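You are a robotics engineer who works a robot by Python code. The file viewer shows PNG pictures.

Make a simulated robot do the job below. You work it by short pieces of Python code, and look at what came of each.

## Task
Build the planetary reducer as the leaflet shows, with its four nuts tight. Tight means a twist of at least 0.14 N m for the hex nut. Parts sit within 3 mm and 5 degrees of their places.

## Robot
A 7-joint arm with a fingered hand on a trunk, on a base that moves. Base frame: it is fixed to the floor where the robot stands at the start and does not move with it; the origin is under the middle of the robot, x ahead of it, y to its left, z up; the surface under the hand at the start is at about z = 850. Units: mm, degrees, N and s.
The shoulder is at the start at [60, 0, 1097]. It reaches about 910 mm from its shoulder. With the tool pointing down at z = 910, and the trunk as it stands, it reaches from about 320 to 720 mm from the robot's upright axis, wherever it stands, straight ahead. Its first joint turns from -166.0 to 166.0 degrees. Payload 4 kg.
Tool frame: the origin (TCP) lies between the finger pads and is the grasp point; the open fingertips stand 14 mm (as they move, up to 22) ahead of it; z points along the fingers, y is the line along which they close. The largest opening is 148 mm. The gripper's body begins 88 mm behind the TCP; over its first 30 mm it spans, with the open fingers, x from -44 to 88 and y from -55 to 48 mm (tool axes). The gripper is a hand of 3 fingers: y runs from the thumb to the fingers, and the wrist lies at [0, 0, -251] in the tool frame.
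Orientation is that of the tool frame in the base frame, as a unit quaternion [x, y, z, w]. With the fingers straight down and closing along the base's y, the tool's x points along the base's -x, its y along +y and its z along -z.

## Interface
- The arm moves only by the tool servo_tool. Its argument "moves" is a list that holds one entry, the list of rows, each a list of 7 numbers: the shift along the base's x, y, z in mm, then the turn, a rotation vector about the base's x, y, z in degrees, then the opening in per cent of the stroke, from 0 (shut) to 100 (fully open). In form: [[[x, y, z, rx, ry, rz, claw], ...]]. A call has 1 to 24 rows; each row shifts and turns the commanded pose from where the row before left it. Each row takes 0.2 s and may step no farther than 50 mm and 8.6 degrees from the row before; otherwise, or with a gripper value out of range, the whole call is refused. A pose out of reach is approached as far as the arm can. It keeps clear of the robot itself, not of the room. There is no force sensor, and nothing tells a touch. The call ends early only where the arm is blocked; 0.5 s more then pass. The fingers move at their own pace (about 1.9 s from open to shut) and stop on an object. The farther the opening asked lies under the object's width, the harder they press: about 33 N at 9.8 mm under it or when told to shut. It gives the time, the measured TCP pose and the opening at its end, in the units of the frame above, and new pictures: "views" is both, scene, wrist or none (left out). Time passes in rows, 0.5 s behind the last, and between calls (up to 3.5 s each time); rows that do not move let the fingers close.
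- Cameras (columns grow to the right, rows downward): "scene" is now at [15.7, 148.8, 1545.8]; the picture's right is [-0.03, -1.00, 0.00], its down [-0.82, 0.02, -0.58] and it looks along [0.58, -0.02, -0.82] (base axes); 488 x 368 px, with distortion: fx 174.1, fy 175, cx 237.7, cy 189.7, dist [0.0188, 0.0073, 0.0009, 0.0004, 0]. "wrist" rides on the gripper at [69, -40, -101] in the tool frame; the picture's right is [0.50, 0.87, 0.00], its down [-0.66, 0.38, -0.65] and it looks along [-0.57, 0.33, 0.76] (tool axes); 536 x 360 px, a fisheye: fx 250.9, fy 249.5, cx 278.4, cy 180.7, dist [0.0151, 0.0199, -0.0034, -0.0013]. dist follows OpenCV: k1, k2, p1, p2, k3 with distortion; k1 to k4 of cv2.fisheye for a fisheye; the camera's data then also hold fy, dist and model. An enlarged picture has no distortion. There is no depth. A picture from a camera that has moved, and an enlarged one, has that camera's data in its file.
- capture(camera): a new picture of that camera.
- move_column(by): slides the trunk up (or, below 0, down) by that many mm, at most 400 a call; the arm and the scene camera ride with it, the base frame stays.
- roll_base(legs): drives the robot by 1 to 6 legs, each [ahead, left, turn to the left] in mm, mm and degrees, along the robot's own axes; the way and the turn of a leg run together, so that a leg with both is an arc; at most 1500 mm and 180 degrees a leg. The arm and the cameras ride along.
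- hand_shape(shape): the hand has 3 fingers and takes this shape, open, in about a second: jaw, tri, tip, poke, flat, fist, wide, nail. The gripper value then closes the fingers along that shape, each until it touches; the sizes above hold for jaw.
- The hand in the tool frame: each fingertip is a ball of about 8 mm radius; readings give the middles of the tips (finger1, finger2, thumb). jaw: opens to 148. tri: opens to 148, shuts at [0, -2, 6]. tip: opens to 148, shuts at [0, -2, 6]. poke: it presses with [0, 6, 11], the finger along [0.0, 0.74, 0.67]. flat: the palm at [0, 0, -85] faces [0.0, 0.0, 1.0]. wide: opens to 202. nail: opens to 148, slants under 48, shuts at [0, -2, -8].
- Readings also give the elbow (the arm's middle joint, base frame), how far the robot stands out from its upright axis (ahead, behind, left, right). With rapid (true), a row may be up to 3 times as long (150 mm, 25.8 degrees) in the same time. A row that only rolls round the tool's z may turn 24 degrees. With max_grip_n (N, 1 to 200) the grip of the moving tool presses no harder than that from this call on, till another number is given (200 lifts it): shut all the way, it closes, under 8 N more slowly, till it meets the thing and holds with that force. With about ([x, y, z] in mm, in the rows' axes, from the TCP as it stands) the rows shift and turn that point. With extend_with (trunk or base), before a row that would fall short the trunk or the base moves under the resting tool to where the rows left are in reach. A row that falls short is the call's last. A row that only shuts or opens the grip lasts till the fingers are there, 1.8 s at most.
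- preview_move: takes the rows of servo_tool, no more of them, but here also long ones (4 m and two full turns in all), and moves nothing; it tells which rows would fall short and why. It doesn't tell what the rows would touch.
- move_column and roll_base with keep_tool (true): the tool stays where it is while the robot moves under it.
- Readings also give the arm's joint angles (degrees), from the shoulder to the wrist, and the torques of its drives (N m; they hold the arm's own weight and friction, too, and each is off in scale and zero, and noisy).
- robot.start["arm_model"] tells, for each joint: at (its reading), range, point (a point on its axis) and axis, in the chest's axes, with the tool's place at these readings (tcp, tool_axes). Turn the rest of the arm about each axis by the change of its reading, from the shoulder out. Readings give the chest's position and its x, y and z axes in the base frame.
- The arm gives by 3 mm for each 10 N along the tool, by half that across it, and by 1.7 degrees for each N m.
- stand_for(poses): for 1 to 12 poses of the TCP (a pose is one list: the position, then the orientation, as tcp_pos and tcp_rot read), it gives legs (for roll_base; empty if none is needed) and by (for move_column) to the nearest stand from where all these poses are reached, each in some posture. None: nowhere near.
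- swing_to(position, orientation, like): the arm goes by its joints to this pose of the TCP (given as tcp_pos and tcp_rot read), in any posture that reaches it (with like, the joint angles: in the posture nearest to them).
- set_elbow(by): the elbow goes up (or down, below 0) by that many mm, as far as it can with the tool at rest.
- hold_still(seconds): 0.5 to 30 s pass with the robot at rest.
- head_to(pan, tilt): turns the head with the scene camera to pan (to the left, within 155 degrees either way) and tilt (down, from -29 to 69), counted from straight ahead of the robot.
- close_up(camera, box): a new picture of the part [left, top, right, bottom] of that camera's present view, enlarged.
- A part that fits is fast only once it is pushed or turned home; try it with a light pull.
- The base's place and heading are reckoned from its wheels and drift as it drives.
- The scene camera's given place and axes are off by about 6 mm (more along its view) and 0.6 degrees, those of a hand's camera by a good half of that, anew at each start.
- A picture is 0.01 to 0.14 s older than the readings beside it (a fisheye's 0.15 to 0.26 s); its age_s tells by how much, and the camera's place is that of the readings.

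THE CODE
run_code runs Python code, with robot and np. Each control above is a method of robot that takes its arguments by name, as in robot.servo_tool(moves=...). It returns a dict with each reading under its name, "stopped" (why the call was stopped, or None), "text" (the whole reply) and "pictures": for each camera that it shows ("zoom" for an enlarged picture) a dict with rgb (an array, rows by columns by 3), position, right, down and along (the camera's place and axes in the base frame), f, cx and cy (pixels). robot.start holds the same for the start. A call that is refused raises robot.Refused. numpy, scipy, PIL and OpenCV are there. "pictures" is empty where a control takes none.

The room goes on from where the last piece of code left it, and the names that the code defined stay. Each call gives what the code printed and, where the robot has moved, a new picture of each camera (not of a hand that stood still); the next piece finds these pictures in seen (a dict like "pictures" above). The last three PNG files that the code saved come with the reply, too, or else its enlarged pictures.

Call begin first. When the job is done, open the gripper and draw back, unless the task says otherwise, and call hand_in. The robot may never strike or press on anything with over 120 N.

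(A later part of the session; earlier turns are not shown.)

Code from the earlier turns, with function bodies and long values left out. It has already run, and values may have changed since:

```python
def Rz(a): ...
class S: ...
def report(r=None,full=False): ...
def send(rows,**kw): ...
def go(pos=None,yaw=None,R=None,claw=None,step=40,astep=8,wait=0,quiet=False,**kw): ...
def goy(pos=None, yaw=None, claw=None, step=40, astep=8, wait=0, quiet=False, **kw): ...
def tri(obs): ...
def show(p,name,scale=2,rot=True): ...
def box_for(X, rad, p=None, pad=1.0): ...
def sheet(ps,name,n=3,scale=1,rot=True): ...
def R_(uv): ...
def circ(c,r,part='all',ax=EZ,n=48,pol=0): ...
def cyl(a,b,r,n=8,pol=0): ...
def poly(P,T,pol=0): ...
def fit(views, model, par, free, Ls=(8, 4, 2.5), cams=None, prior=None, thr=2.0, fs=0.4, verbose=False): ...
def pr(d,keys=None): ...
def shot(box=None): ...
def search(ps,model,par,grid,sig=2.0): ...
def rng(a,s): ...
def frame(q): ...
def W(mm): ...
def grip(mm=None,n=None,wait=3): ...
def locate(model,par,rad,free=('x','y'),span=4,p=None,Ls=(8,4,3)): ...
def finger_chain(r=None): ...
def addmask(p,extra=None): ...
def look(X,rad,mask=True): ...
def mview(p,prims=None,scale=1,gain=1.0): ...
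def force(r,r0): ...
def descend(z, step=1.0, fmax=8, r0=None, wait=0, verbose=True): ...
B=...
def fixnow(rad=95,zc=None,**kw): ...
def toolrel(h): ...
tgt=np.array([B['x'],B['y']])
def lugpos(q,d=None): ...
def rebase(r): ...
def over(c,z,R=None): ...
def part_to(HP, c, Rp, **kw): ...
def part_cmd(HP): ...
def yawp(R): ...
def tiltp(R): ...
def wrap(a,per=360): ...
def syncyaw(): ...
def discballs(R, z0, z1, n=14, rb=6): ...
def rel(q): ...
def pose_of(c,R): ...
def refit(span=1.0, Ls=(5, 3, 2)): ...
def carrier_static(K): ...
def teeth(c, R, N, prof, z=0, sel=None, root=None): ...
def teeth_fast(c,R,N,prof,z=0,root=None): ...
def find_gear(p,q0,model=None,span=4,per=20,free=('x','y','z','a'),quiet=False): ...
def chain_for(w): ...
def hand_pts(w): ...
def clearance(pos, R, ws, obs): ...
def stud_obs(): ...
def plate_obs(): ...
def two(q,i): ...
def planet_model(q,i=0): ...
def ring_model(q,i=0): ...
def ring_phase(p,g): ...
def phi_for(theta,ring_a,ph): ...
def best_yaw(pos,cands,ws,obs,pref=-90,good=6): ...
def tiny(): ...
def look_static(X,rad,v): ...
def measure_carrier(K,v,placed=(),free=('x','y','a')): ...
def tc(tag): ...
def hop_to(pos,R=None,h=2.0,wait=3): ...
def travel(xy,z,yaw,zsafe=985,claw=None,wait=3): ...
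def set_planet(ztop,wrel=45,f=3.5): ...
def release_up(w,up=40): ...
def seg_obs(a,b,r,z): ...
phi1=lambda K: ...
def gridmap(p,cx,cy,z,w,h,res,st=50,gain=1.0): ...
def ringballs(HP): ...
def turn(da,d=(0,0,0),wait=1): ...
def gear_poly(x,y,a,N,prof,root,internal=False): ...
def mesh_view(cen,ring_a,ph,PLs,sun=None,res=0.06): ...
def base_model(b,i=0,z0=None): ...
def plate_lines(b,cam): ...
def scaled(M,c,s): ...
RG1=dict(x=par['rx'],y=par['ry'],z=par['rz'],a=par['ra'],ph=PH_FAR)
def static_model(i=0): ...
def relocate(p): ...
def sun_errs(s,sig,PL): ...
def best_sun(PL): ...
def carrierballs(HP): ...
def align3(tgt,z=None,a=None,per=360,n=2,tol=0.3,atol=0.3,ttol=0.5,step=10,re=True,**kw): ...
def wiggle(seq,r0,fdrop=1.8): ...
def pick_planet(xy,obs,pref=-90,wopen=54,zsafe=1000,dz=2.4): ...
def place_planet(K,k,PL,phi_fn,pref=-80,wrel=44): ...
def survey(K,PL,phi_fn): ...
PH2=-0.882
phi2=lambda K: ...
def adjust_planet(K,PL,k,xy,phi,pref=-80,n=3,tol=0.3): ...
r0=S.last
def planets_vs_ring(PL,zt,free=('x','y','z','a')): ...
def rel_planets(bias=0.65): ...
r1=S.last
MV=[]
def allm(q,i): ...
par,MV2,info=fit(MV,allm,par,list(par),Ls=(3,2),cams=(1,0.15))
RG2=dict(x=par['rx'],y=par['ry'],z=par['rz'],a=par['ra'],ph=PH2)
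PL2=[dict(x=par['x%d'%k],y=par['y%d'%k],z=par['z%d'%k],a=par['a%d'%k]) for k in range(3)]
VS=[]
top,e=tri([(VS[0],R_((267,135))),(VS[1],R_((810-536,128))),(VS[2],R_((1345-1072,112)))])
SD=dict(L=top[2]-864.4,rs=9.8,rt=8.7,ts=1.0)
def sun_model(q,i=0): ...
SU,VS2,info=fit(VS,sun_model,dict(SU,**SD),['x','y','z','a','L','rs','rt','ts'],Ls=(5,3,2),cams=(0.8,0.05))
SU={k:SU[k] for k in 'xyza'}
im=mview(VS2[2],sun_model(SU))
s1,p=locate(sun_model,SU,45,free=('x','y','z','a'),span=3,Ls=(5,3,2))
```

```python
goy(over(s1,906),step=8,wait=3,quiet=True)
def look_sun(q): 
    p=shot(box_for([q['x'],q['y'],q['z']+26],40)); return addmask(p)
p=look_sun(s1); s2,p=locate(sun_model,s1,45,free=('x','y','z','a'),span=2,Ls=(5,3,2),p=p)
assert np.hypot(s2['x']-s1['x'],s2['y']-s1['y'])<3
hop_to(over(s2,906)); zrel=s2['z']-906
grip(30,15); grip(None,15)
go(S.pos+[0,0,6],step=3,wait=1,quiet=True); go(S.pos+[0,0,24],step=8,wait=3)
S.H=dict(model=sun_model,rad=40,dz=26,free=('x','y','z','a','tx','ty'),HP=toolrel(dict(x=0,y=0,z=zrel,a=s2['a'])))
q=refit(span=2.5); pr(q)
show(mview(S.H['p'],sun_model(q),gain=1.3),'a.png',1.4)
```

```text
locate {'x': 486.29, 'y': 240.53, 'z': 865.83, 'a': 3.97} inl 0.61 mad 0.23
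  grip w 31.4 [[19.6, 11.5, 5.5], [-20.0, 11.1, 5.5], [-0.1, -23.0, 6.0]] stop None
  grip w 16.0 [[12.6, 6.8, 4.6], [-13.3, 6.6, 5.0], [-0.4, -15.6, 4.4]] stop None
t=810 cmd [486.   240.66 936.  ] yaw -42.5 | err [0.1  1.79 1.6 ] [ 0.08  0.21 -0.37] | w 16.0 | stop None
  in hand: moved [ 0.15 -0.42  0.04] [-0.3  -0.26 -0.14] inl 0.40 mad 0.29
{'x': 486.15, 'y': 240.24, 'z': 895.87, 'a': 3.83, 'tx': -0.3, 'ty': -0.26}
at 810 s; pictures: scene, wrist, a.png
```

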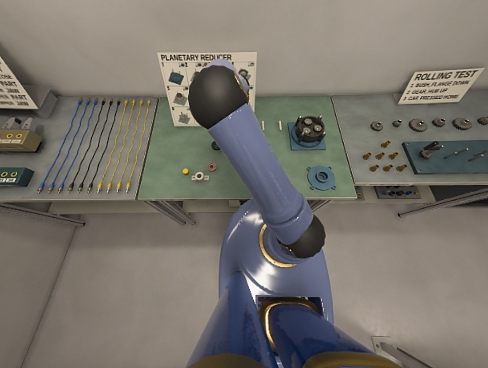

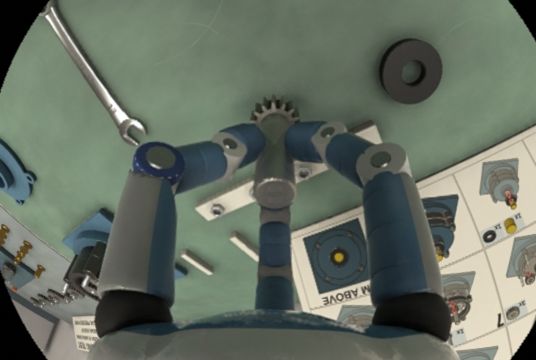

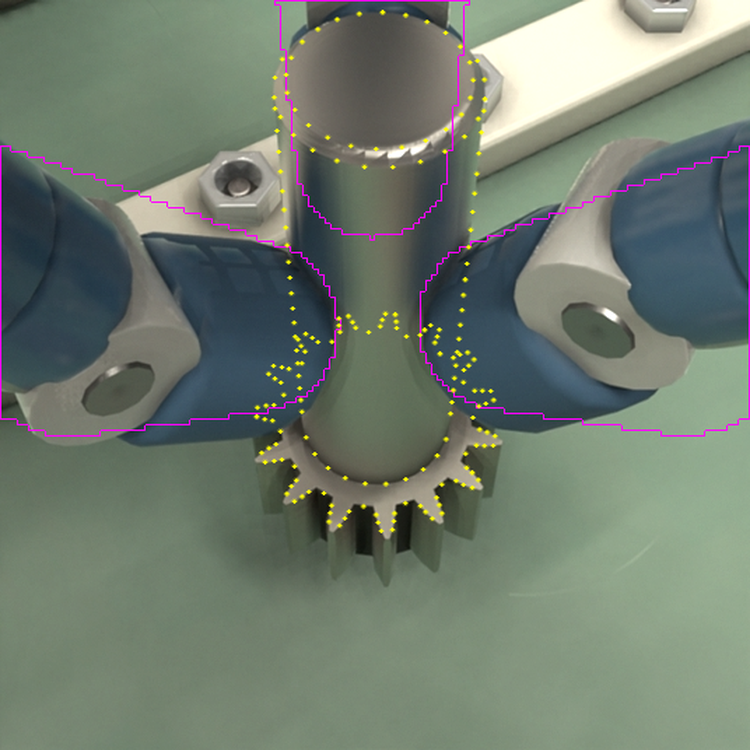

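```python
S.nofar=True
def finger_balls(r=None,pad=0):
    Bs=[]
    for k,ch in enumerate(finger_chain(r)):
        if k==1 and S.nofar: continue
        for a,b,ra,rb in ((ch[0],ch[1],12,12),(ch[1],ch[2]+[0,0,2],10.5,10.5),(ch[2]+[0,0,3],ch[3]+[0,0,2],11,8.5)):
            for s in np.linspace(0,1,10): Bs.append(np.r_[a+s*(b-a),ra+s*(rb-ra)+pad])
    return np.array(Bs)
q=refit(); 
S.heldballs=np.array([[0,0,z,11] for z in range(-24,40,5)]+[[0,0,44,18],[0,0,52,18]]+[[-0.866*r,0.5*r,z,11] for r,z in ((15,6),(28,-5),(40,-22),(52,-42))])
sx=best_sun(PL2)
dy=wrap(sx[2]-q['a'],24)
travel(sx,1020,S.yaw+dy,zsafe=1020)
v,c,R=align3(sx,z=960,a=sx[2],per=24,n=1,zc=900)
v,c,R=align3(sx,z=942.5,a=sx[2],per=24,n=4,tol=0.28,atol=0.5,zc=900)
c0=pose_of(*part_cmd(S.H['HP'])); p=look_static([B['x'],B['y'],924],45,v)
show(mview(p,sum([planet_model(g) for g in PL2],[])+sun_model(pose_of(c,R)),gain=1.3),'a.png',1.5)
```

```text
in hand: moved [-0.08  0.01  0.16] [-0.03 -0.04 -0.01] inl 0.49 mad 0.30
  sun at [666.5  -63.75   7.9 ] errs [ 0.27 -0.78  0.51] [33.14 32.91 32.78]
  in hand: moved [-0.05  0.28 -0.02] [-0.45  0.95  0.09] inl 0.49 mad 0.25
  part z 961.23 off [0.01 1.21] tilt [-0.93  1.05] yaw 7.68 err -0.22 tool-cmd [0.26 1.45 1.24] inl 0.48 mad 0.32
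  part z 961.02 off [0.16 0.72] tilt [ 0.08 -0.51] yaw 7.73 err -0.17 tool-cmd [0.06 1.77 1.04] inl 0.49 mad 0.30
  in hand: moved [-0.04 -0.02  0.18] [-0.15  0.13 -0.59] inl 0.49 mad 0.27
  part z 943.41 off [0.06 0.72] tilt [-0.07 -0.38] yaw 7.14 err -0.76 tool-cmd [0.   1.79 0.73] inl 0.49 mad 0.28
  part z 943.68 off [-0.31  0.61] tilt [0.05 0.36] yaw 7.89 err -0.02 tool-cmd [-0.09  2.02  1.  ] inl 0.51 mad 0.30
  part z 943.22 off [-0.28  0.59] tilt [ 0.19 -0.07] yaw 7.90 err 0.00 tool-cmd [-0.26  2.17  0.54] inl 0.50 mad 0.28
  part z 942.82 off [-0.54  0.16] tilt [ 0.2 -0.1] yaw 7.89 err -0.01 tool-cmd [-0.68  2.03  0.13] inl 0.52 mad 0.34
  part z 943.13 off [0.62 0.14] tilt [ 0.17 -0.08] yaw 7.89 err -0.01 tool-cmd [0.22 2.11 0.45] inl 0.49 mad 0.30
at 825 s; pictures: scene, wrist, a.png
```

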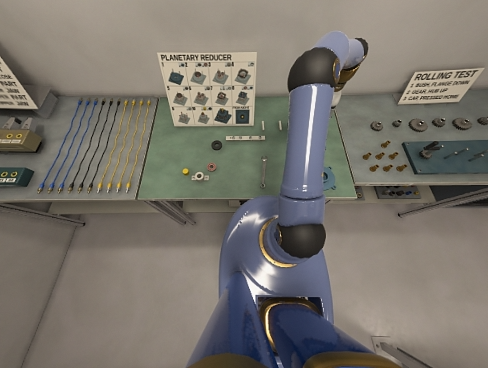

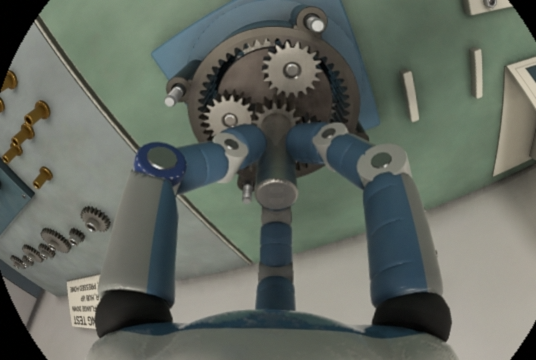

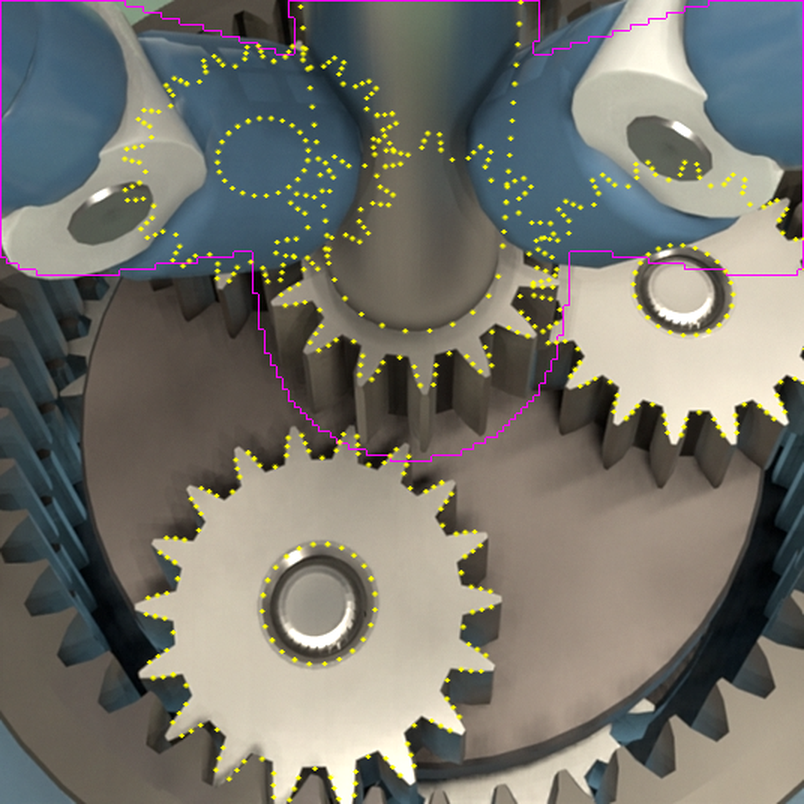

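```python
go(S.pos+[-0.35,-0.15,-1.5],wait=2,quiet=True); r0=S.last
z0=S.pos[2]
hit=descend(z0-7,1.2,2.5,r0=r0)
if hit:
    ok=wiggle([(2,0,0),(2,0,0),(-3,0,0),(-3,0,0),(-2,0,0),(4,0,0)],r0,1.3)
go(wait=2,quiet=True)
v,c,R=align3(sx,a=sx[2],per=24,n=0,zc=900); tiny()
```

```text
z 979.8 err [0.34 1.64 1.83] F [-0.2  0.1 -0.2] w 15.5
   z 978.6 err [0.14 2.04 1.13] F [-0.2  0.1 -0.2] w 15.5
   z 977.4 err [-0.26  2.14  1.13] F [-0.2  0.2 -0.1] w 15.5
   z 976.2 err [-0.96  0.64 -0.27] F [-0.2  0.2 -0.1] w 15.5
   z 975.0 err [-0.56  0.84 -0.87] F [ 0.   0.1 -0. ] w 15.5
   z 974.0 err [0.54 2.14 0.93] F [-0.1  0.1  0.7] w 15.5
  in hand: moved [ 0.15  0.34 -0.15] [ 0.29 -0.37  1.04] inl 0.49 mad 0.23
  part z 934.53 off [0.03 0.23] tilt [ 0.48 -0.47] yaw 8.93 err 1.03 tool-cmd [-0.19  1.99  0.5 ] inl 0.51 mad 0.29
at 829 s; pictures: scene, wrist, z.png
```

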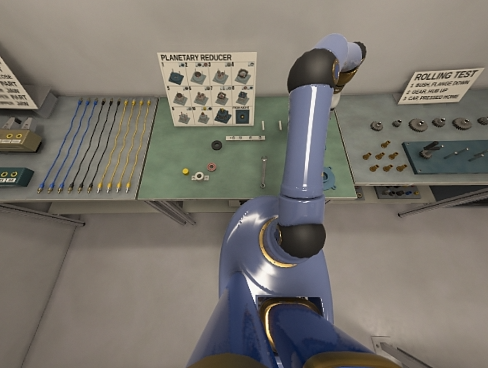

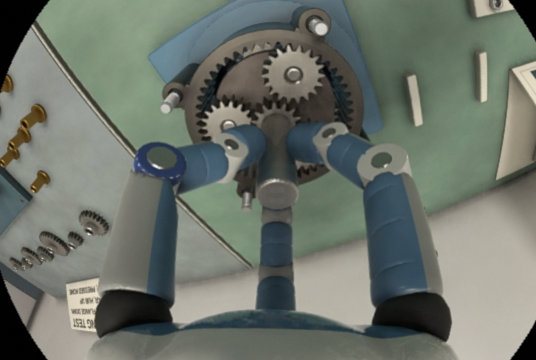

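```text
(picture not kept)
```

```python
go(S.pos+[0.5,-0.9,-3],quiet=True)
hit=descend(S.pos[2]-8,1.3,3,r0=r0)
if hit: go(S.pos+[0,0,0.8],quiet=True)
send([[0]*7]*3,max_grip_n=3)
grip(45,15); go(S.pos+[0,0,55],step=12,quiet=True); S.heldballs=None; S.nofar=False
goy([B['x']-25,B['y']+5,1035],yaw=-42.45,claw=100,wait=6,quiet=True)
v=fixnow(zc=900)
p=look_static([B['x'],B['y'],950],48,v)
SU,_=locate(sun_model,dict(x=666.8,y=-64.2,z=925.8,a=8.9,tx=0,ty=0),0,free=('x','y','z','a','tx','ty'),p=p,span=1.5,Ls=(5,3,2))
show(mview(p,sun_model(SU),gain=1.3),'a.png',1.3)
```

```text
z 969.7 err [-0.16  1.94  0.83] F [-0.4  0.5 -0.4] w 15.5
   z 968.4 err [-0.56  1.94  0.53] F [-0.4  0.5  0. ] w 15.4
   z 967.1 err [-0.16  2.44  0.83] F [-0.5  0.5 -0.1] w 14.9
   z 965.8 err [-1.36  1.44  1.63] F [0.1 0.5 1.2] w 14.8
   z 964.5 err [-1.36  1.54  2.73] F [-0.5  0.6  2.8] w 14.8
   z 963.2 err [-1.16  1.24  3.83] F [-0.1  1.3  4.5] w 14.8
  grip w 45.2 [[25.7, 15.1, 6.5], [-26.6, 14.2, 6.3], [-0.8, -29.8, 6.1]] stop None
  camfix: tool-cmd [-0.73  1.19  0.68] [-0.03 -0.09 -0.39] inl 0.78 mad 0.20
  locate {'x': 666.83, 'y': -64.1, 'z': 927.04, 'a': 8.56, 'tx': -0.04, 'ty': -0.18} inl 0.75 mad 0.25
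at 839 s; pictures: scene, wrist, a.png
```

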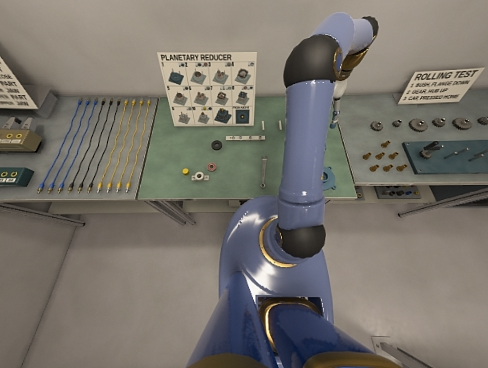

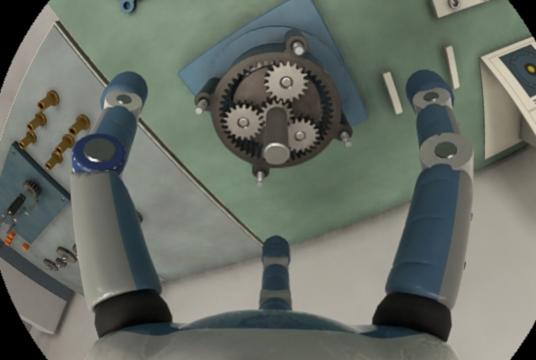

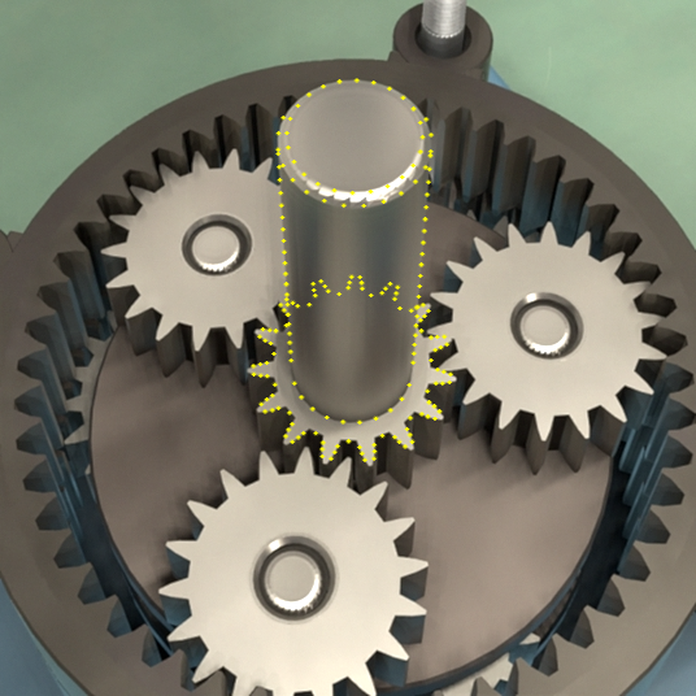

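```python
SHAFT=np.array([666.83,-64.1])
VK=[]
travel([430,-175],950,-12.45,zsafe=1035,claw=100); VK.append(look([456,-170,862],85))
goy([456,-130,960],yaw=-110,wait=4,quiet=True); VK.append(look([456,-170,862],85))
goy([490,-170,1020],yaw=-200,wait=4,quiet=True); VK.append(look([456,-170,862],85)); report(full=True)
sheet(VK,'a.png')
```

```text
t=849 cmd [ 490. -170. 1020.] yaw 160.0 | err [-0.8   2.85  1.2 ] [ 0.27  0.19 -0.17] | w 148.2 | stop None
  q [-21.7, 54.2, -85.3, 112.9, 57.6, 73.5, 43.1] tau [0.05, -12.15, -6.55, -3.38, 0.19, -0.01, 0.0] elbow [340.4, 114.4, 1347.7] chest [44.9, -51.7, 1152.4] 
  tips [[70.1, 41.1, 6.2], [-70.6, 40.9, 6.0], [0.2, -81.9, 5.5]]
at 849 s; pictures: scene, wrist, a.png
```

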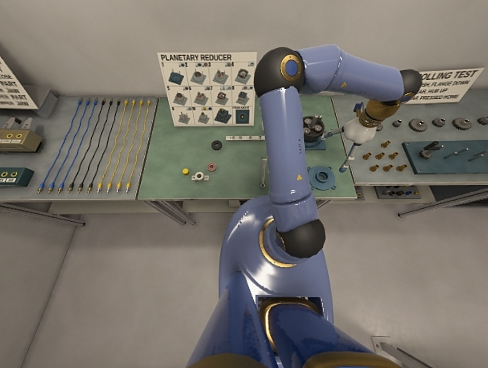

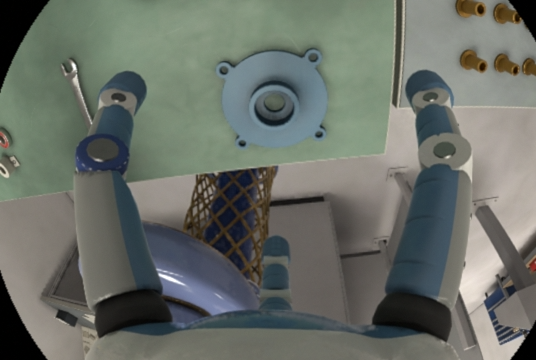

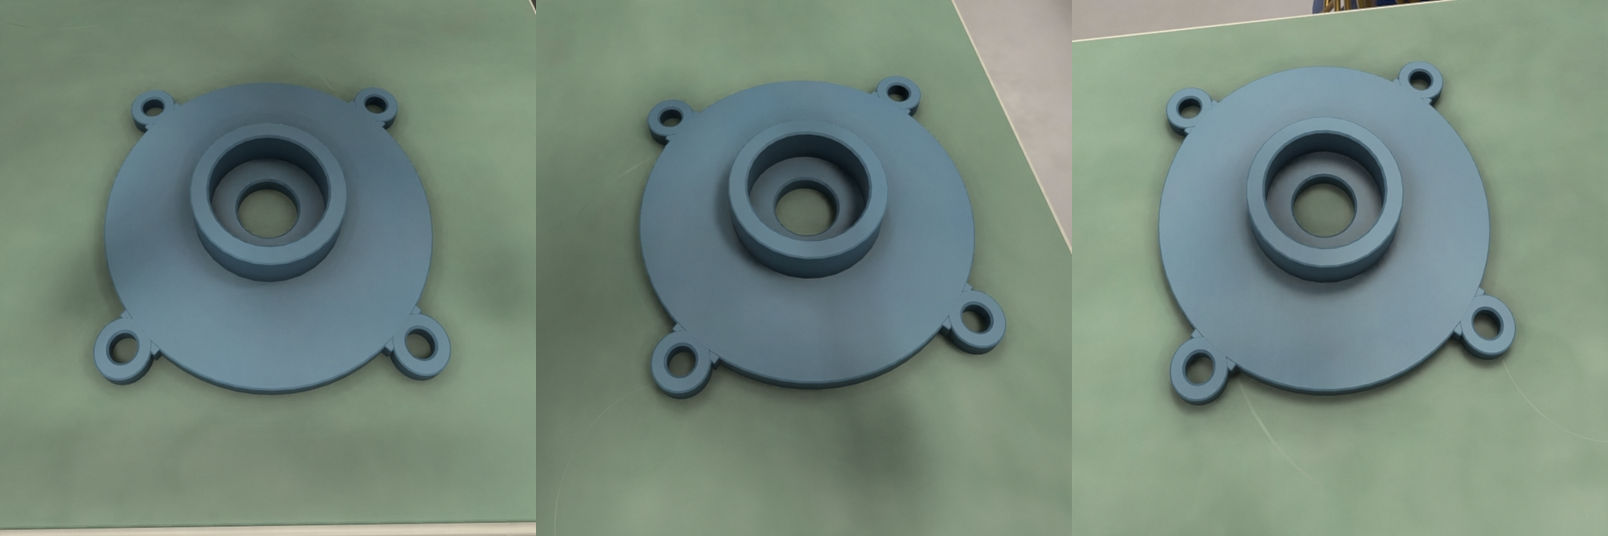

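```python
L1=tri([(VK[0],R_((153,106))),(VK[1],R_((681-536,360))),(VK[2],R_((1486-1072,323)))]); L2=tri([(VK[0],R_((376,104))),(VK[1],R_((671-536,117))),(VK[2],R_((1198-1072,367)))])
L3=tri([(VK[0],R_((421,343))),(VK[1],R_((898-536,91))),(VK[2],R_((1190-1072,106)))]); L4=tri([(VK[0],R_((124,347))),(VK[1],R_((976-536,318))),(VK[2],R_((1420-1072,78)))])
bt=tri([(VK[0],R_((268,188))),(VK[1],R_((808-536,186))),(VK[2],R_((1324-1072,189)))]); print(L1,L2,L3,L4,bt)
KD=dict(Ro=60.9,th=6,rl=9.3,rh=4.5,hb=18,Rb=27.3,Rq=21.5,dp=15,rc=11.5)
def cover_model(q,i=0):
    d=dict(KD); d.update({k:q[k] for k in KD if k in q}); c,R=frame(q); ax=R[:,2]
    M=[circ(c-0.2*ax,d['Ro'],(60,300),n=60,ax=ax),circ(c-(d['th']-.3)*ax,d['Ro'],(-30,30),n=14,ax=ax)]
    for P in lugpos(q,dict(Rl=68.05)): M+=[circ(P-0.9*ax,d['rh'],(100,260),n=10,ax=ax),circ(P-.2*ax,d['rl'],(80,280),n=14,ax=ax)]
    t=c+d['hb']*ax
    M+=[circ(t-0.3*ax,d['Rb'],n=40,ax=ax),circ(t-0.3*ax,d['Rq'],n=36,ax=ax),circ(c,d['Rb'],(-60,60),n=14,ax=ax),circ(t-d['dp']*ax,d['Rq'],(140,220),n=10,ax=ax),circ(t-d['dp']*ax,d['rc'],(110,250),n=12,ax=ax)]
    return M
PP=np.array([l[0] for l in (L1,L2,L3,L4)]); c=PP.mean(0)
KC=dict(KD,x=c[0],y=c[1],z=c[2],a=np.degrees(np.arctan2(*(PP[0]-c)[[1,0]])),hb=bt[0][2]-c[2])
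KC,VK2,info=fit(VK,cover_model,KC,['x','y','z','a','hb'],Ls=(6,4),cams=(1,0.1))
KC=search(VK2,cover_model,KC,dict(dp=rng(5,1),hb=rng(2,1)),1.5)
KC,VK2,info=fit(VK2,cover_model,KC,['x','y','z','a']+list(KD),Ls=(4,3,2),cams=(1,0.1)); pr(KC); print(info['inl'])
sheet([mview(v,cover_model(KC),gain=1.3) for v in VK2[:2]],'a.png',scale=1.4)
```

```text
(array([ 484.52, -111.68,  855.76]), [1.2, 1.14, 1.54]) (array([ 514.22, -203.39,  856.04]), [1.22, 1.38, 1.36]) (array([ 422.55, -232.86,  856.33]), [0.77, 0.98, 0.86]) (array([ 392.67, -141.47,  855.28]), [0.86, 1.18, 1.13]) (array([ 453.66, -172.17,  870.09]), [1.21, 1.43, 1.41])
{'Ro': 60.57, 'th': 10.01, 'rl': 8.99, 'rh': 4.53, 'hb': 15.29, 'Rb': 27.75, 'Rq': 21.51, 'dp': 15.62, 'rc': 11.27, 'x': 452.83, 'y': -171.95, 'z': 855.94, 'a': 62.99}
[0.9326241134751773, 0.9219858156028369, 0.8794326241134752]
at 849 s; pictures: a.png
```

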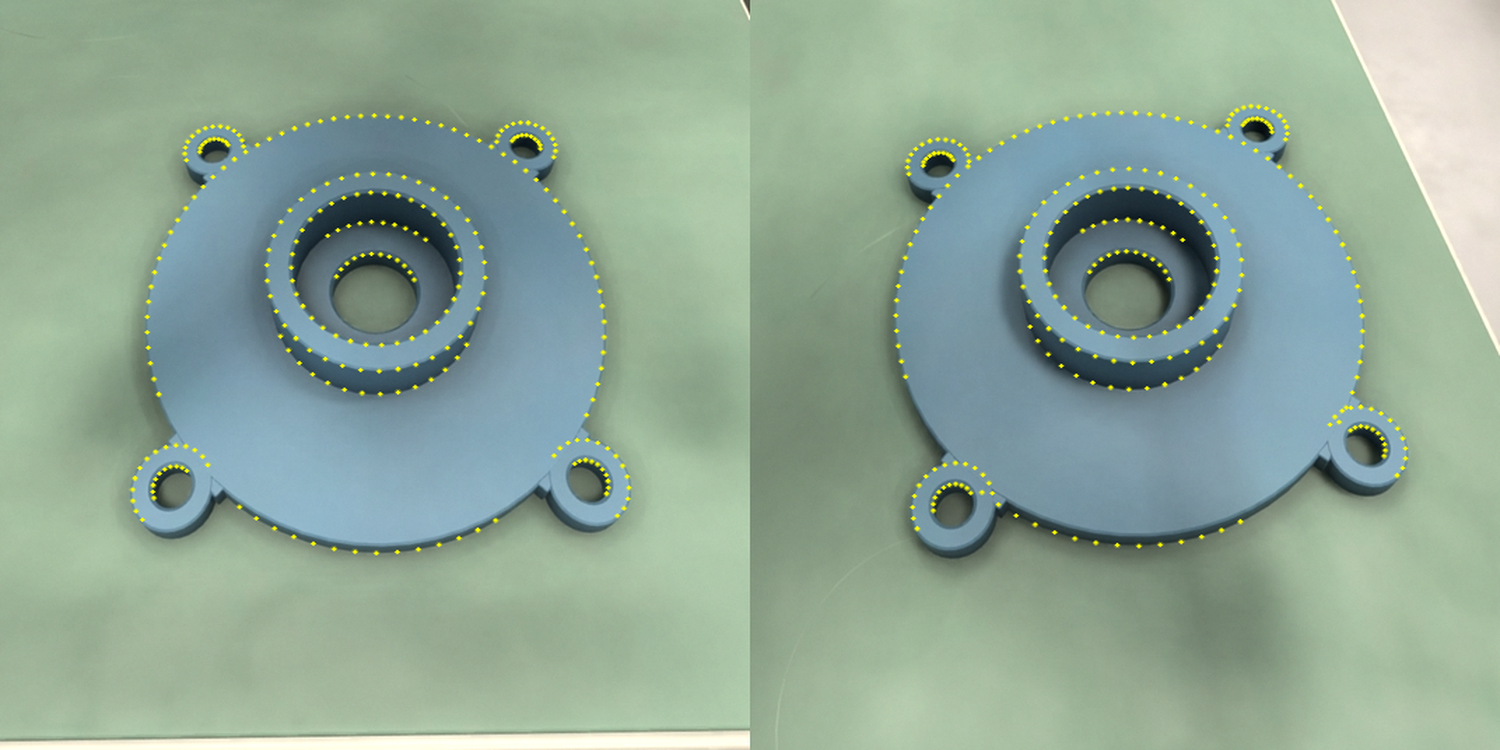

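```python
KC['th']=7; KD.update({k:KC[k] for k in KD}); KC={k:KC[k] for k in 'xyza'}
def cover_model(q,i=0):
    d=KD; c,R=frame(q); ax=R[:,2]
    M=[circ(c-0.2*ax,d['Ro'],(60,300),n=60,ax=ax)]
    for P in lugpos(q,dict(Rl=68.05)): M+=[circ(P-0.9*ax,d['rh'],(100,260),n=10,ax=ax),circ(P-.2*ax,d['rl'],(80,280),n=14,ax=ax)]
    t=c+d['hb']*ax
    M+=[circ(t-0.3*ax,d['Rb'],n=40,ax=ax),circ(t-0.3*ax,d['Rq'],n=36,ax=ax),circ(c,d['Rb'],(-50,50),n=14,ax=ax)]
    return M
goy([470,-170,1020],yaw=-12.45,claw=W(76),quiet=True)
goy([KC['x'],KC['y'],905],step=25,wait=3,quiet=True)
k1,p=locate(cover_model,KC,82,free=('x','y','z','a'),Ls=(5,3,2),span=4)
goy(over(k1,886),step=10,wait=3,quiet=True)
k2,p=locate(cover_model,k1,82,free=('x','y','z','a'),Ls=(5,3,2),span=2)
assert np.hypot(k2['x']-k1['x'],k2['y']-k1['y'])<3
goy(over(k2,880),wait=1,quiet=True); r0=S.last
hit=descend(k2['z']+15,1.3,3)
go(S.pos+[0,0,1.5 if hit else 0.01],wait=1,quiet=True); zrel=k2['z']-S.pos[2]; r0=S.last
grip(62,22); grip(None,22)
go(S.pos+[0,0,5],step=2.5,wait=1,quiet=True); go(S.pos+[0,0,20],step=7,wait=3); print(force(S.last,r0))
S.H=dict(model=cover_model,rad=82,free=('x','y','z','a','tx','ty'),HP=toolrel(dict(x=0,y=0,z=zrel,a=k2['a'])))
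q=refit(span=2.5); pr(q)
show(mview(S.H['p'],cover_model(q),gain=1.3),'a.png',1.3)
```

```text
locate {'x': 452.76, 'y': -173.46, 'z': 856.76, 'a': 63.16} inl 0.83 mad 0.37
  locate {'x': 452.33, 'y': -172.56, 'z': 856.37, 'a': 63.14} inl 0.80 mad 0.38
   z 878.7 err [-0.21  1.45  1.9 ] F [-1.2  0.6  2.8] w 76.1
   z 877.4 err [0.59 2.75 1.9 ] F [-0.8  0.3  1.2] w 76.1
   z 876.1 err [-0.21  2.55  1.8 ] F [-1.3  0.4  2.1] w 76.1
   z 874.8 err [0.49 2.55 2.2 ] F [-0.9  0.4  1.5] w 76.1
   z 873.5 err [0.89 2.35 1.6 ] F [-0.8  0.3  1.4] w 76.1
   z 872.2 err [1.19 2.15 1.3 ] F [-0.6  0.2  0.9] w 76.1
   z 871.4 err [1.09 2.55 1.83] F [-0.6  0.4  2.7] w 76.1
  grip w 63.7 [[34.4, 20.8, 5.7], [-35.0, 19.4, 6.3], [0.0, -39.8, 5.8]] stop None
  grip w 52.4 [[28.0, 15.9, 4.3], [-29.5, 15.1, 5.4], [-0.5, -32.1, 4.8]] stop None
t=868 cmd [ 452.01 -172.6   896.38] yaw -12.4 | err [0.59 2.35 0.62] [ 0.15  0.33 -0.41] | w 52.4 | stop None
[-0.47  0.02 -8.43]
  in hand: moved [ 0.18 -0.13  0.62] [-0.1   0.1   0.24] inl 0.72 mad 0.26
{'x': 452.19, 'y': -172.73, 'z': 881.99, 'a': 63.38, 'tx': -0.1, 'ty': 0.1}
at 868 s; pictures: scene, wrist, a.png
```

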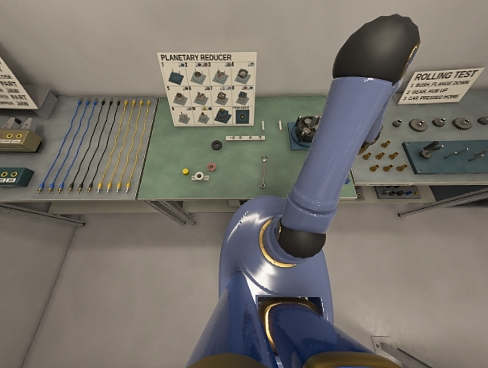

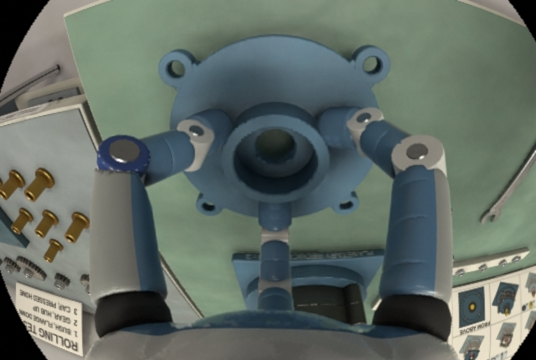

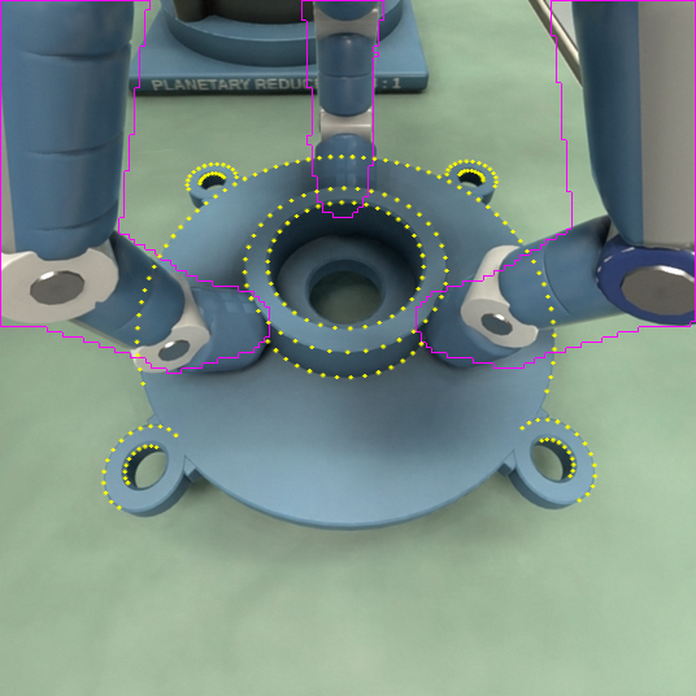

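```python
def coverballs(HP):
    D=discballs(61,1,6); D[:,:3]=HP[0]+(D[:,:3]*[1,1,-1])@HP[1].T
    E=discballs(28,3,14); E[:,:3]=HP[0]+E[:,:3]@HP[1].T
    return np.vstack([D,E,[[*(HP[0]+HP[1]@[68*np.cos(t),68*np.sin(t),-3.5]),11] for t in np.arange(4)*np.pi/2]])
def lug_cyls():
    cam=S.pos+S.R@S.ct; M=[]
    for G in (RG1,RG2):
        for P in lugpos(G):
            d=P[:2]-[B['x'],B['y']]; e=cam[:2]-[B['x'],B['y']]
            if d@e>0: M+=[cyl(P-[0,0,3],P-[0,0,21],9.33,n=6)]
            if d@e>0 and G is RG1: M+=[circ(P-[0,0,23.6],9.33,'near',n=8)]
    return M
S.extra=lambda: [circ([RG1['x'],RG1['y'],RG1['z']-23.6],60.9,(-35,35),n=20)]+ring_model(RG2)[:1]+lug_cyls()
S.heldballs=coverballs(S.H['HP'])
go(S.pos+[0,0,140],step=20,quiet=True)
part_to(S.H['HP'],[B['x'],B['y'],1020],Rz(62.55),step=20,wait=3); syncyaw()
v,c,R=align3(tgt,a=62.55,n=1,zc=900)
v,c,R=align3(tgt,z=1003,a=62.55,n=2,tol=0.5,zc=900)
show(mview(v,static_model()),'a.png',1.3)
```

```text
t=873 cmd [ 667.05  -64.33 1034.39] yaw -13.3 | err [0.06 1.48 1.51] [ 0.04  0.32 -0.05] | w 51.9 | stop None
  in hand: moved [ 0.6   0.55 -0.87] [-0.14  0.18  0.21] inl 0.71 mad 0.22
  part z 1020.25 off [0.8  2.84] tilt [0.03 0.29] yaw 62.59 err 0.04 tool-cmd [0.23 2.25 1.12] inl 0.37 mad 0.28
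  part z 1020.43 off [0.72 0.23] tilt [-0.    0.31] yaw 62.55 err -0.00 tool-cmd [0.86 2.15 1.3 ] inl 0.37 mad 0.27
  in hand: moved [ 0.01  0.02 -0.02] [ 0.06  0.01 -0.02] inl 0.71 mad 0.20
  part z 1004.32 off [ 0.98 -0.18] tilt [0.06 0.32] yaw 62.53 err -0.02 tool-cmd [1.11 1.72 1.33] inl 0.36 mad 0.23
  part z 1002.83 off [0.08 0.31] tilt [ 0.2  -0.07] yaw 62.53 err -0.02 tool-cmd [ 0.83  2.04 -0.16] inl 0.36 mad 0.20
at 877 s; pictures: scene, wrist, a.png
```

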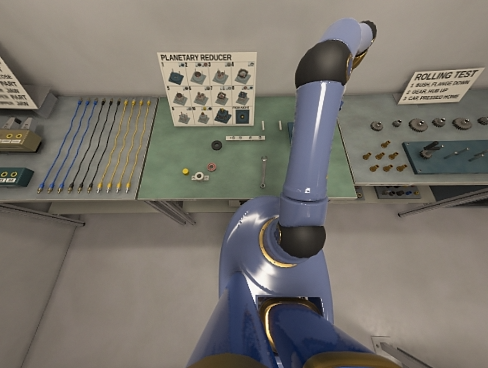

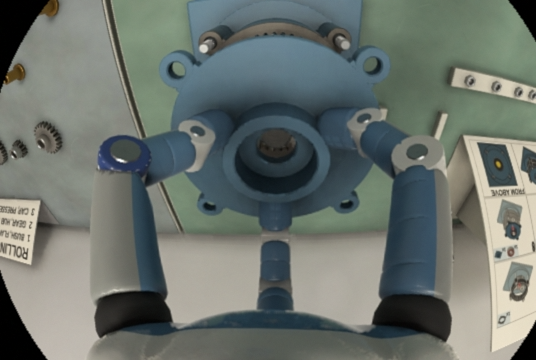

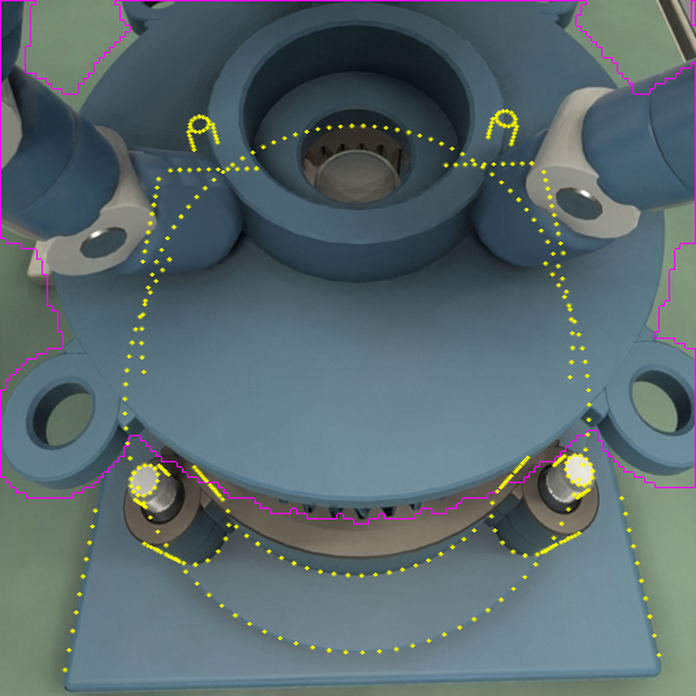

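```python
go(S.pos+[0,0,-2],wait=2,quiet=True); r0=S.last
z0=S.pos[2]
hit=descend(z0-14,2,3,r0=r0,verbose=False); print(hit,force(S.last,r0))
assert not hit
hit=descend(z0-42.5,6,4,r0=r0,verbose=False); print(hit,force(S.last,r0))
assert not hit
go(wait=3,quiet=True)
v,c,R=align3(tgt,a=62.55,n=3,tol=0.35,atol=0.25,zc=900)
show(mview(v,static_model()),'a.png',1.3)
```

```text
False [-0.11 -0.03  0.99]
False [-0.42  0.32  0.81]
  in hand: moved [ 0.07  0.45 -0.19] [-0.32 -0.03  0.03] inl 0.71 mad 0.26
  part z 960.92 off [-0.69  0.73] tilt [-0.57 -0.02] yaw 62.65 err 0.10 tool-cmd [0.01 2.13 2.63] inl 0.23 mad 0.25
  part z 960.51 off [-0.44  0.54] tilt [-0.02  0.15] yaw 62.21 err -0.34 tool-cmd [-0.16  2.43  2.22] inl 0.25 mad 0.21
  part z 959.95 off [-0.42  0.08] tilt [0.32 0.19] yaw 62.61 err 0.06 tool-cmd [-0.34  2.15  1.66] inl 0.20 mad 0.16
  part z 960.10 off [ 0.33 -0.27] tilt [-0.02 -0.33] yaw 62.60 err 0.05 tool-cmd [0.1  1.84 1.8 ] inl 0.21 mad 0.22
at 890 s; pictures: scene, wrist, a.png
```

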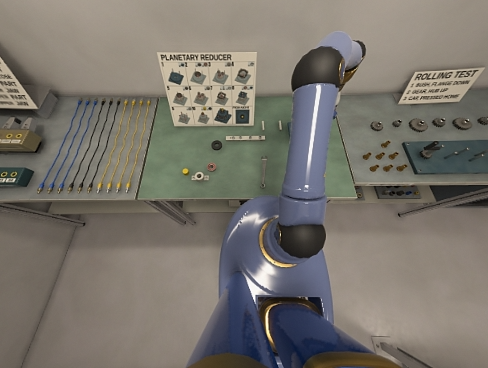

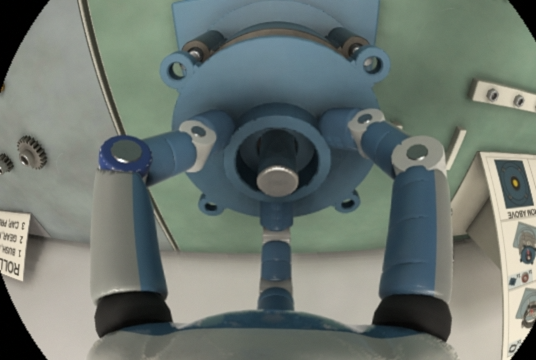

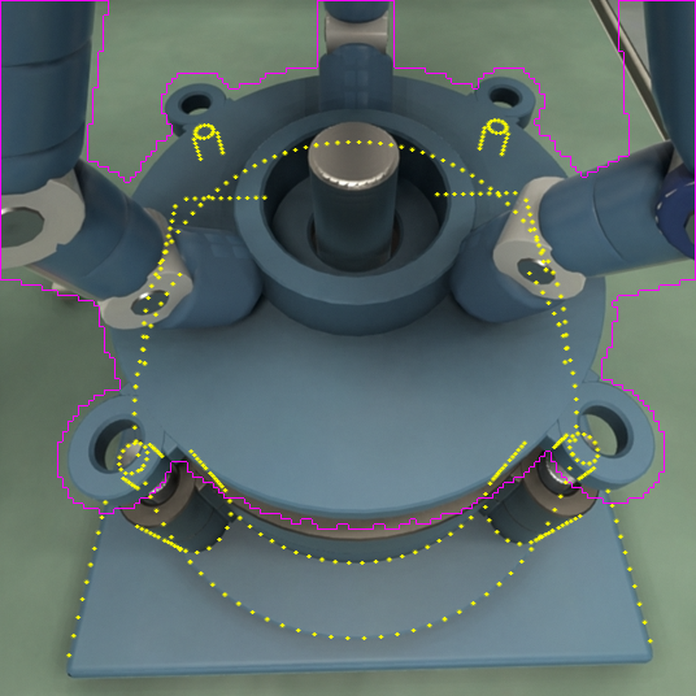

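```python
go(S.pos+[0,0,-2],wait=2,quiet=True); r0=S.last
z0=S.pos[2]
hit=descend(z0-10,1.5,4,r0=r0)
if not hit: hit=descend(z0-28,2.5,6,r0=r0)
go(wait=2,quiet=True)
v,c,R=align3(tgt,a=62.55,n=0,zc=900)
show(mview(S.H['p'],cover_model(S.H['q']),gain=1.3),'a.png',1.3)
```

```text
z 970.3 err [-0.15  1.51  2.45] F [-0.2  0.   0.4] w 51.0
   z 968.8 err [-0.75  1.01  1.35] F [0.1 0.  0.3] w 51.0
   z 967.3 err [0.25 2.51 1.55] F [-0.1  0.2 -0. ] w 51.0
   z 965.8 err [-1.45  1.81  0.65] F [-0.1  0.2  0.8] w 51.0
   z 964.3 err [-0.75  2.01  1.45] F [-0.3  0.   0.2] w 51.0
   z 962.8 err [-0.65  1.61  0.95] F [-0.2  0.1  0.5] w 51.0
   z 961.8 err [0.05 2.21 1.05] F [-0.2  0.1  0.1] w 51.0
   z 959.3 err [-0.35  0.51  0.95] F [-0.8  0.1  0.3] w 51.0
   z 956.8 err [-0.75  1.11  1.65] F [-0.   0.   0.9] w 51.0
   z 954.3 err [0.45 2.21 1.25] F [ 0.1 -0.1  0.6] w 51.1
   z 951.8 err [-1.05  1.31  1.05] F [-0.6 -0.1 -0.1] w 51.1
   z 949.3 err [-0.05  1.11  2.15] F [-1.3 -0.   3.2] w 51.1
   z 946.8 err [-0.25  1.11  4.35] F [ 1.5 -0.1  7.7] w 51.3
STOPPED stopped in row 1: the arm was blocked; the commanded pose is now the measured one
clock: 898.1
tcp_pos: [659.8, -62.7, 964.0]
tcp_rot: [0.123, 0.992, 0.003, 0.007]
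gripper_width: 39.1
shape: tri
fingertips: [[12.1, 6.9, -1.5], [-17.1, 6.8, 1.0], [-0.1, -15.0, 0.7]]
joint angles: [-2.0, 52.4, -39.5, 77.0, 35.2, 62.1, -100.5]
joint torques: [1.34, -12.09, -3.02, -3.5, -0.11, 0.12, -0.01]
elbow: [378.4, 41.6, 1334.7]
joints allow a turn about the tool's z of: [290.0, -120.0]
trunk travel left (down, up): [-587.0, 3.0]
robot x, y, heading: [44.4, -54.5, 17.8]
stands out: [647.0, 341.0, 331.0, 309.0]
chest position: [42.3, -51.9, 1152.5]
chest axes: [[0.9524, 0.305, 0.0029], [-0.305, 0.9524, -0.0011], [-0.0031, 0.0002, 1.0]]
head pan, tilt: [0.0, 68.7]
stopped in row 1: the arm was blocked; the commanded pose is now the measured one
Traceback (most recent call last):
  File "code114", line 6, in <module>
    go(wait=2,quiet=True)
    ~~^^^^^^^^^^^^^^^^^^^
  File "code4", line 40, in go
    if r['stopped']: raise RuntimeError('stopped')
                     ^^^^^^^^^^^^^^^^^^^^^^^^^^^^^
RuntimeError: stopped
at 898 s; pictures: scene, wrist
```

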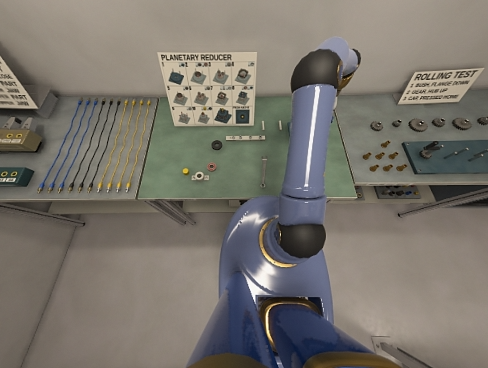

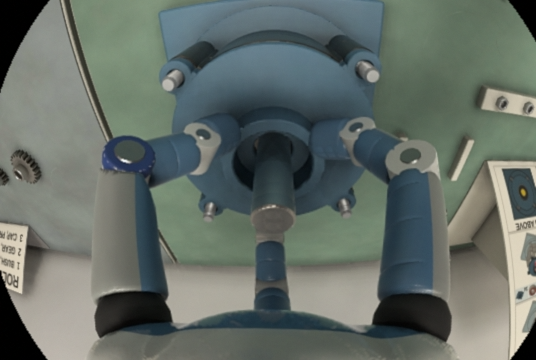

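```python
import inspect
print(S.last['tcp_pos'],S.last['tcp_rot'],S.last.get('stopped'))
print(S.last['text'][:1500])
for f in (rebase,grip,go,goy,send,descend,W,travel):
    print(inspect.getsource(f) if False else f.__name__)
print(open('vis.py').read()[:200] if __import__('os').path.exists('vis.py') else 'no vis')
```

```text
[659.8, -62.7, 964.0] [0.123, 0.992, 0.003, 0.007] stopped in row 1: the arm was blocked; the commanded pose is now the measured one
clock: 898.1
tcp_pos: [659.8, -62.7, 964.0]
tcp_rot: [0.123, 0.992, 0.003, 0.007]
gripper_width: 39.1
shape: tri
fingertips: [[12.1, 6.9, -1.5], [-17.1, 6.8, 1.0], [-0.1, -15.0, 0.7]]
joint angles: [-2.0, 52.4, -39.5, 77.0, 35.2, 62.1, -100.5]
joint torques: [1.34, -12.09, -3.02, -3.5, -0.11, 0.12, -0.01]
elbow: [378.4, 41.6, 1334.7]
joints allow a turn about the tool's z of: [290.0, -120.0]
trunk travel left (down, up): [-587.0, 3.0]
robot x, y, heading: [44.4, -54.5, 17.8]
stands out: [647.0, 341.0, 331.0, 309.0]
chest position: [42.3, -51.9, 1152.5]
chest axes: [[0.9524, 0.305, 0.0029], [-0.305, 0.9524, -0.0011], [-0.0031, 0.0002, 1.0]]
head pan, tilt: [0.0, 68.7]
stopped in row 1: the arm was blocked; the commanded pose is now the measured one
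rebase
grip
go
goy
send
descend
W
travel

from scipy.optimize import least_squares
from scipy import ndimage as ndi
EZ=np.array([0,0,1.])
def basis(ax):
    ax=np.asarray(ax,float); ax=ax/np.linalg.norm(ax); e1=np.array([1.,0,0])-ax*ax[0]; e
at 898 s; pictures: none, as the robot has not moved
```

```python
src=open('vis.py').read()
import re
rebase(S.last); print(S.pos,S.yaw,S.claw)
r=grip(70,10); report(full=True) if False else print(r['tcp_pos'],r['joint torques'])
S.heldballs=None
r=go(S.pos+[0,0,20],step=7,quiet=True); print(r['tcp_pos'],r['stopped'])
r=go(S.pos+[0,0,1035-S.pos[2]],step=20,wait=1,quiet=True)
syncyaw(); print(S.yaw)
r=goy([660,-64,1035],yaw=S.yaw,claw=100,wait=7)
p=shot(); show(p,'a.png',2)
```

```text
rebased [660.7  -65.75 964.  ] -14.14 robot [44.4, -54.5, 17.8] chest [42.3, -51.9, 1152.5] stop stopped in row 1: the arm was blocked; the commanded pose is now the measured one
[660.7  -65.75 964.  ] -14.136280101812787 0
  grip w 69.8 [[37.2, 21.4, 5.5], [-37.4, 22.0, 6.2], [0.0, -43.4, 6.1]] stop None
[664.9, -62.6, 953.5] [0.0, -17.9, -4.03, -5.04, 0.16, 0.03, 0.04]
[662.7, -63.4, 972.8] None
-14.136280101812787
t=905 cmd [ 660.  -64. 1035.] yaw -14.1 | err [  3.1    0.35 -12.3 ] [ 0.3  -0.38  0.47] | w 147.3 | stop None
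at 905 s; pictures: scene, wrist, a.png
```

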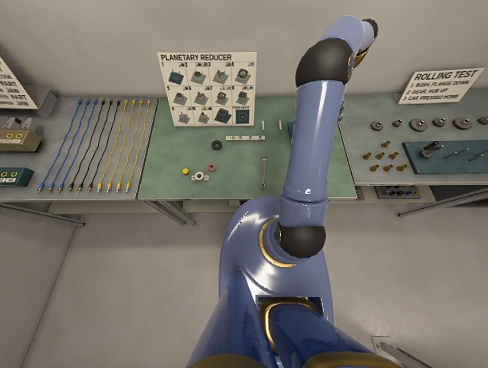

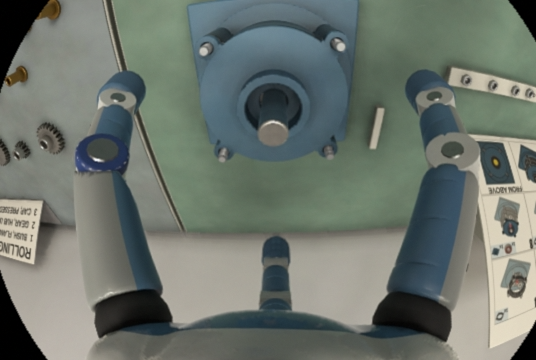

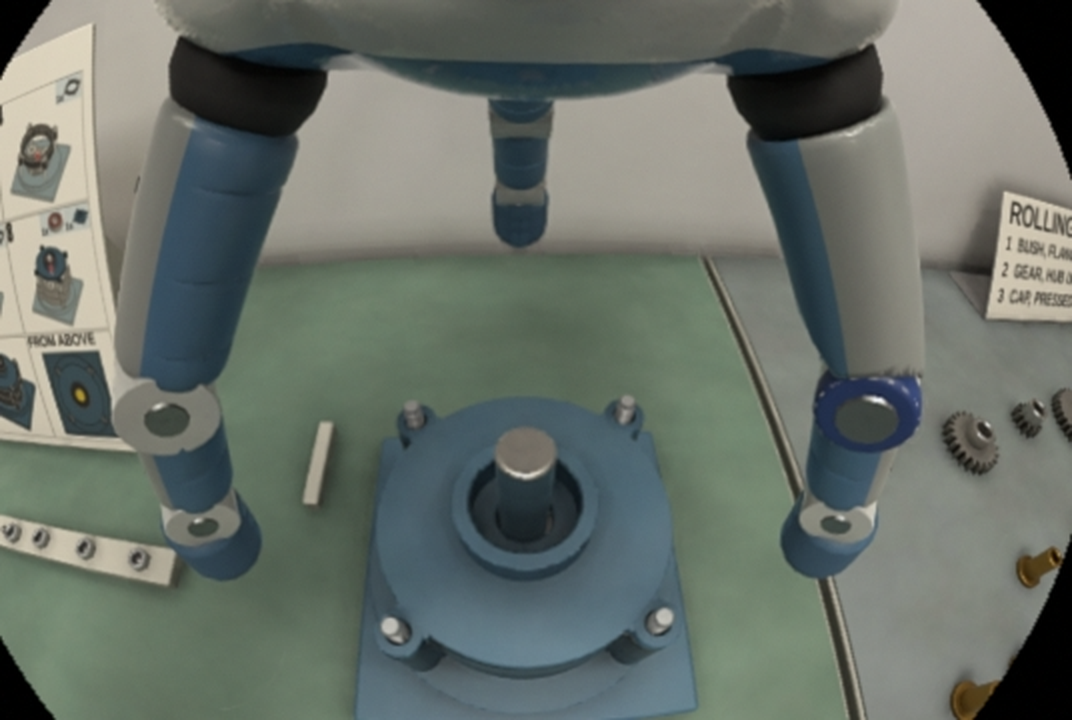

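```python
rebase(S.last); syncyaw()
r=goy([667-15*np.cos(np.radians(-12+30)),-64-15*np.sin(np.radians(-12+30)),1030],yaw=-12,claw=100,wait=4)
import dis
print(src[src.index('def fixnow'):][:1500])
print(src[src.rindex('def fixnow'):][:1500])
print(src[src.rindex('def static_model'):][:1500])
print(src[src.rindex('def inplace'):][:1200])
print(src[src.rindex('def refit'):][:1000])
print(src[src.rindex('def cover_model'):][:1500] if 'def cover_model' in src else 'no cover')
print(KD, S.extra, S.ztop, S.nofar)
```

```text
rebased [ 663.1   -63.65 1022.7 ] -13.67 robot [44.4, -54.5, 17.8] chest [46.0, -51.3, 1152.3] stop None
t=906 cmd [ 652.73  -68.64 1030.  ] yaw -12.0 | err [ 0.07 -0.01  0.6 ] [ 0.29 -0.49 -0.17] | w 147.3 | stop None
Traceback (most recent call last):
  File "code120", line 5, in <module>
    print(src[src.index('def fixnow'):][:1500])
              ~~~~~~~~~^^^^^^^^^^^^^^
ValueError: substring not found
at 906 s; pictures: scene, wrist
```

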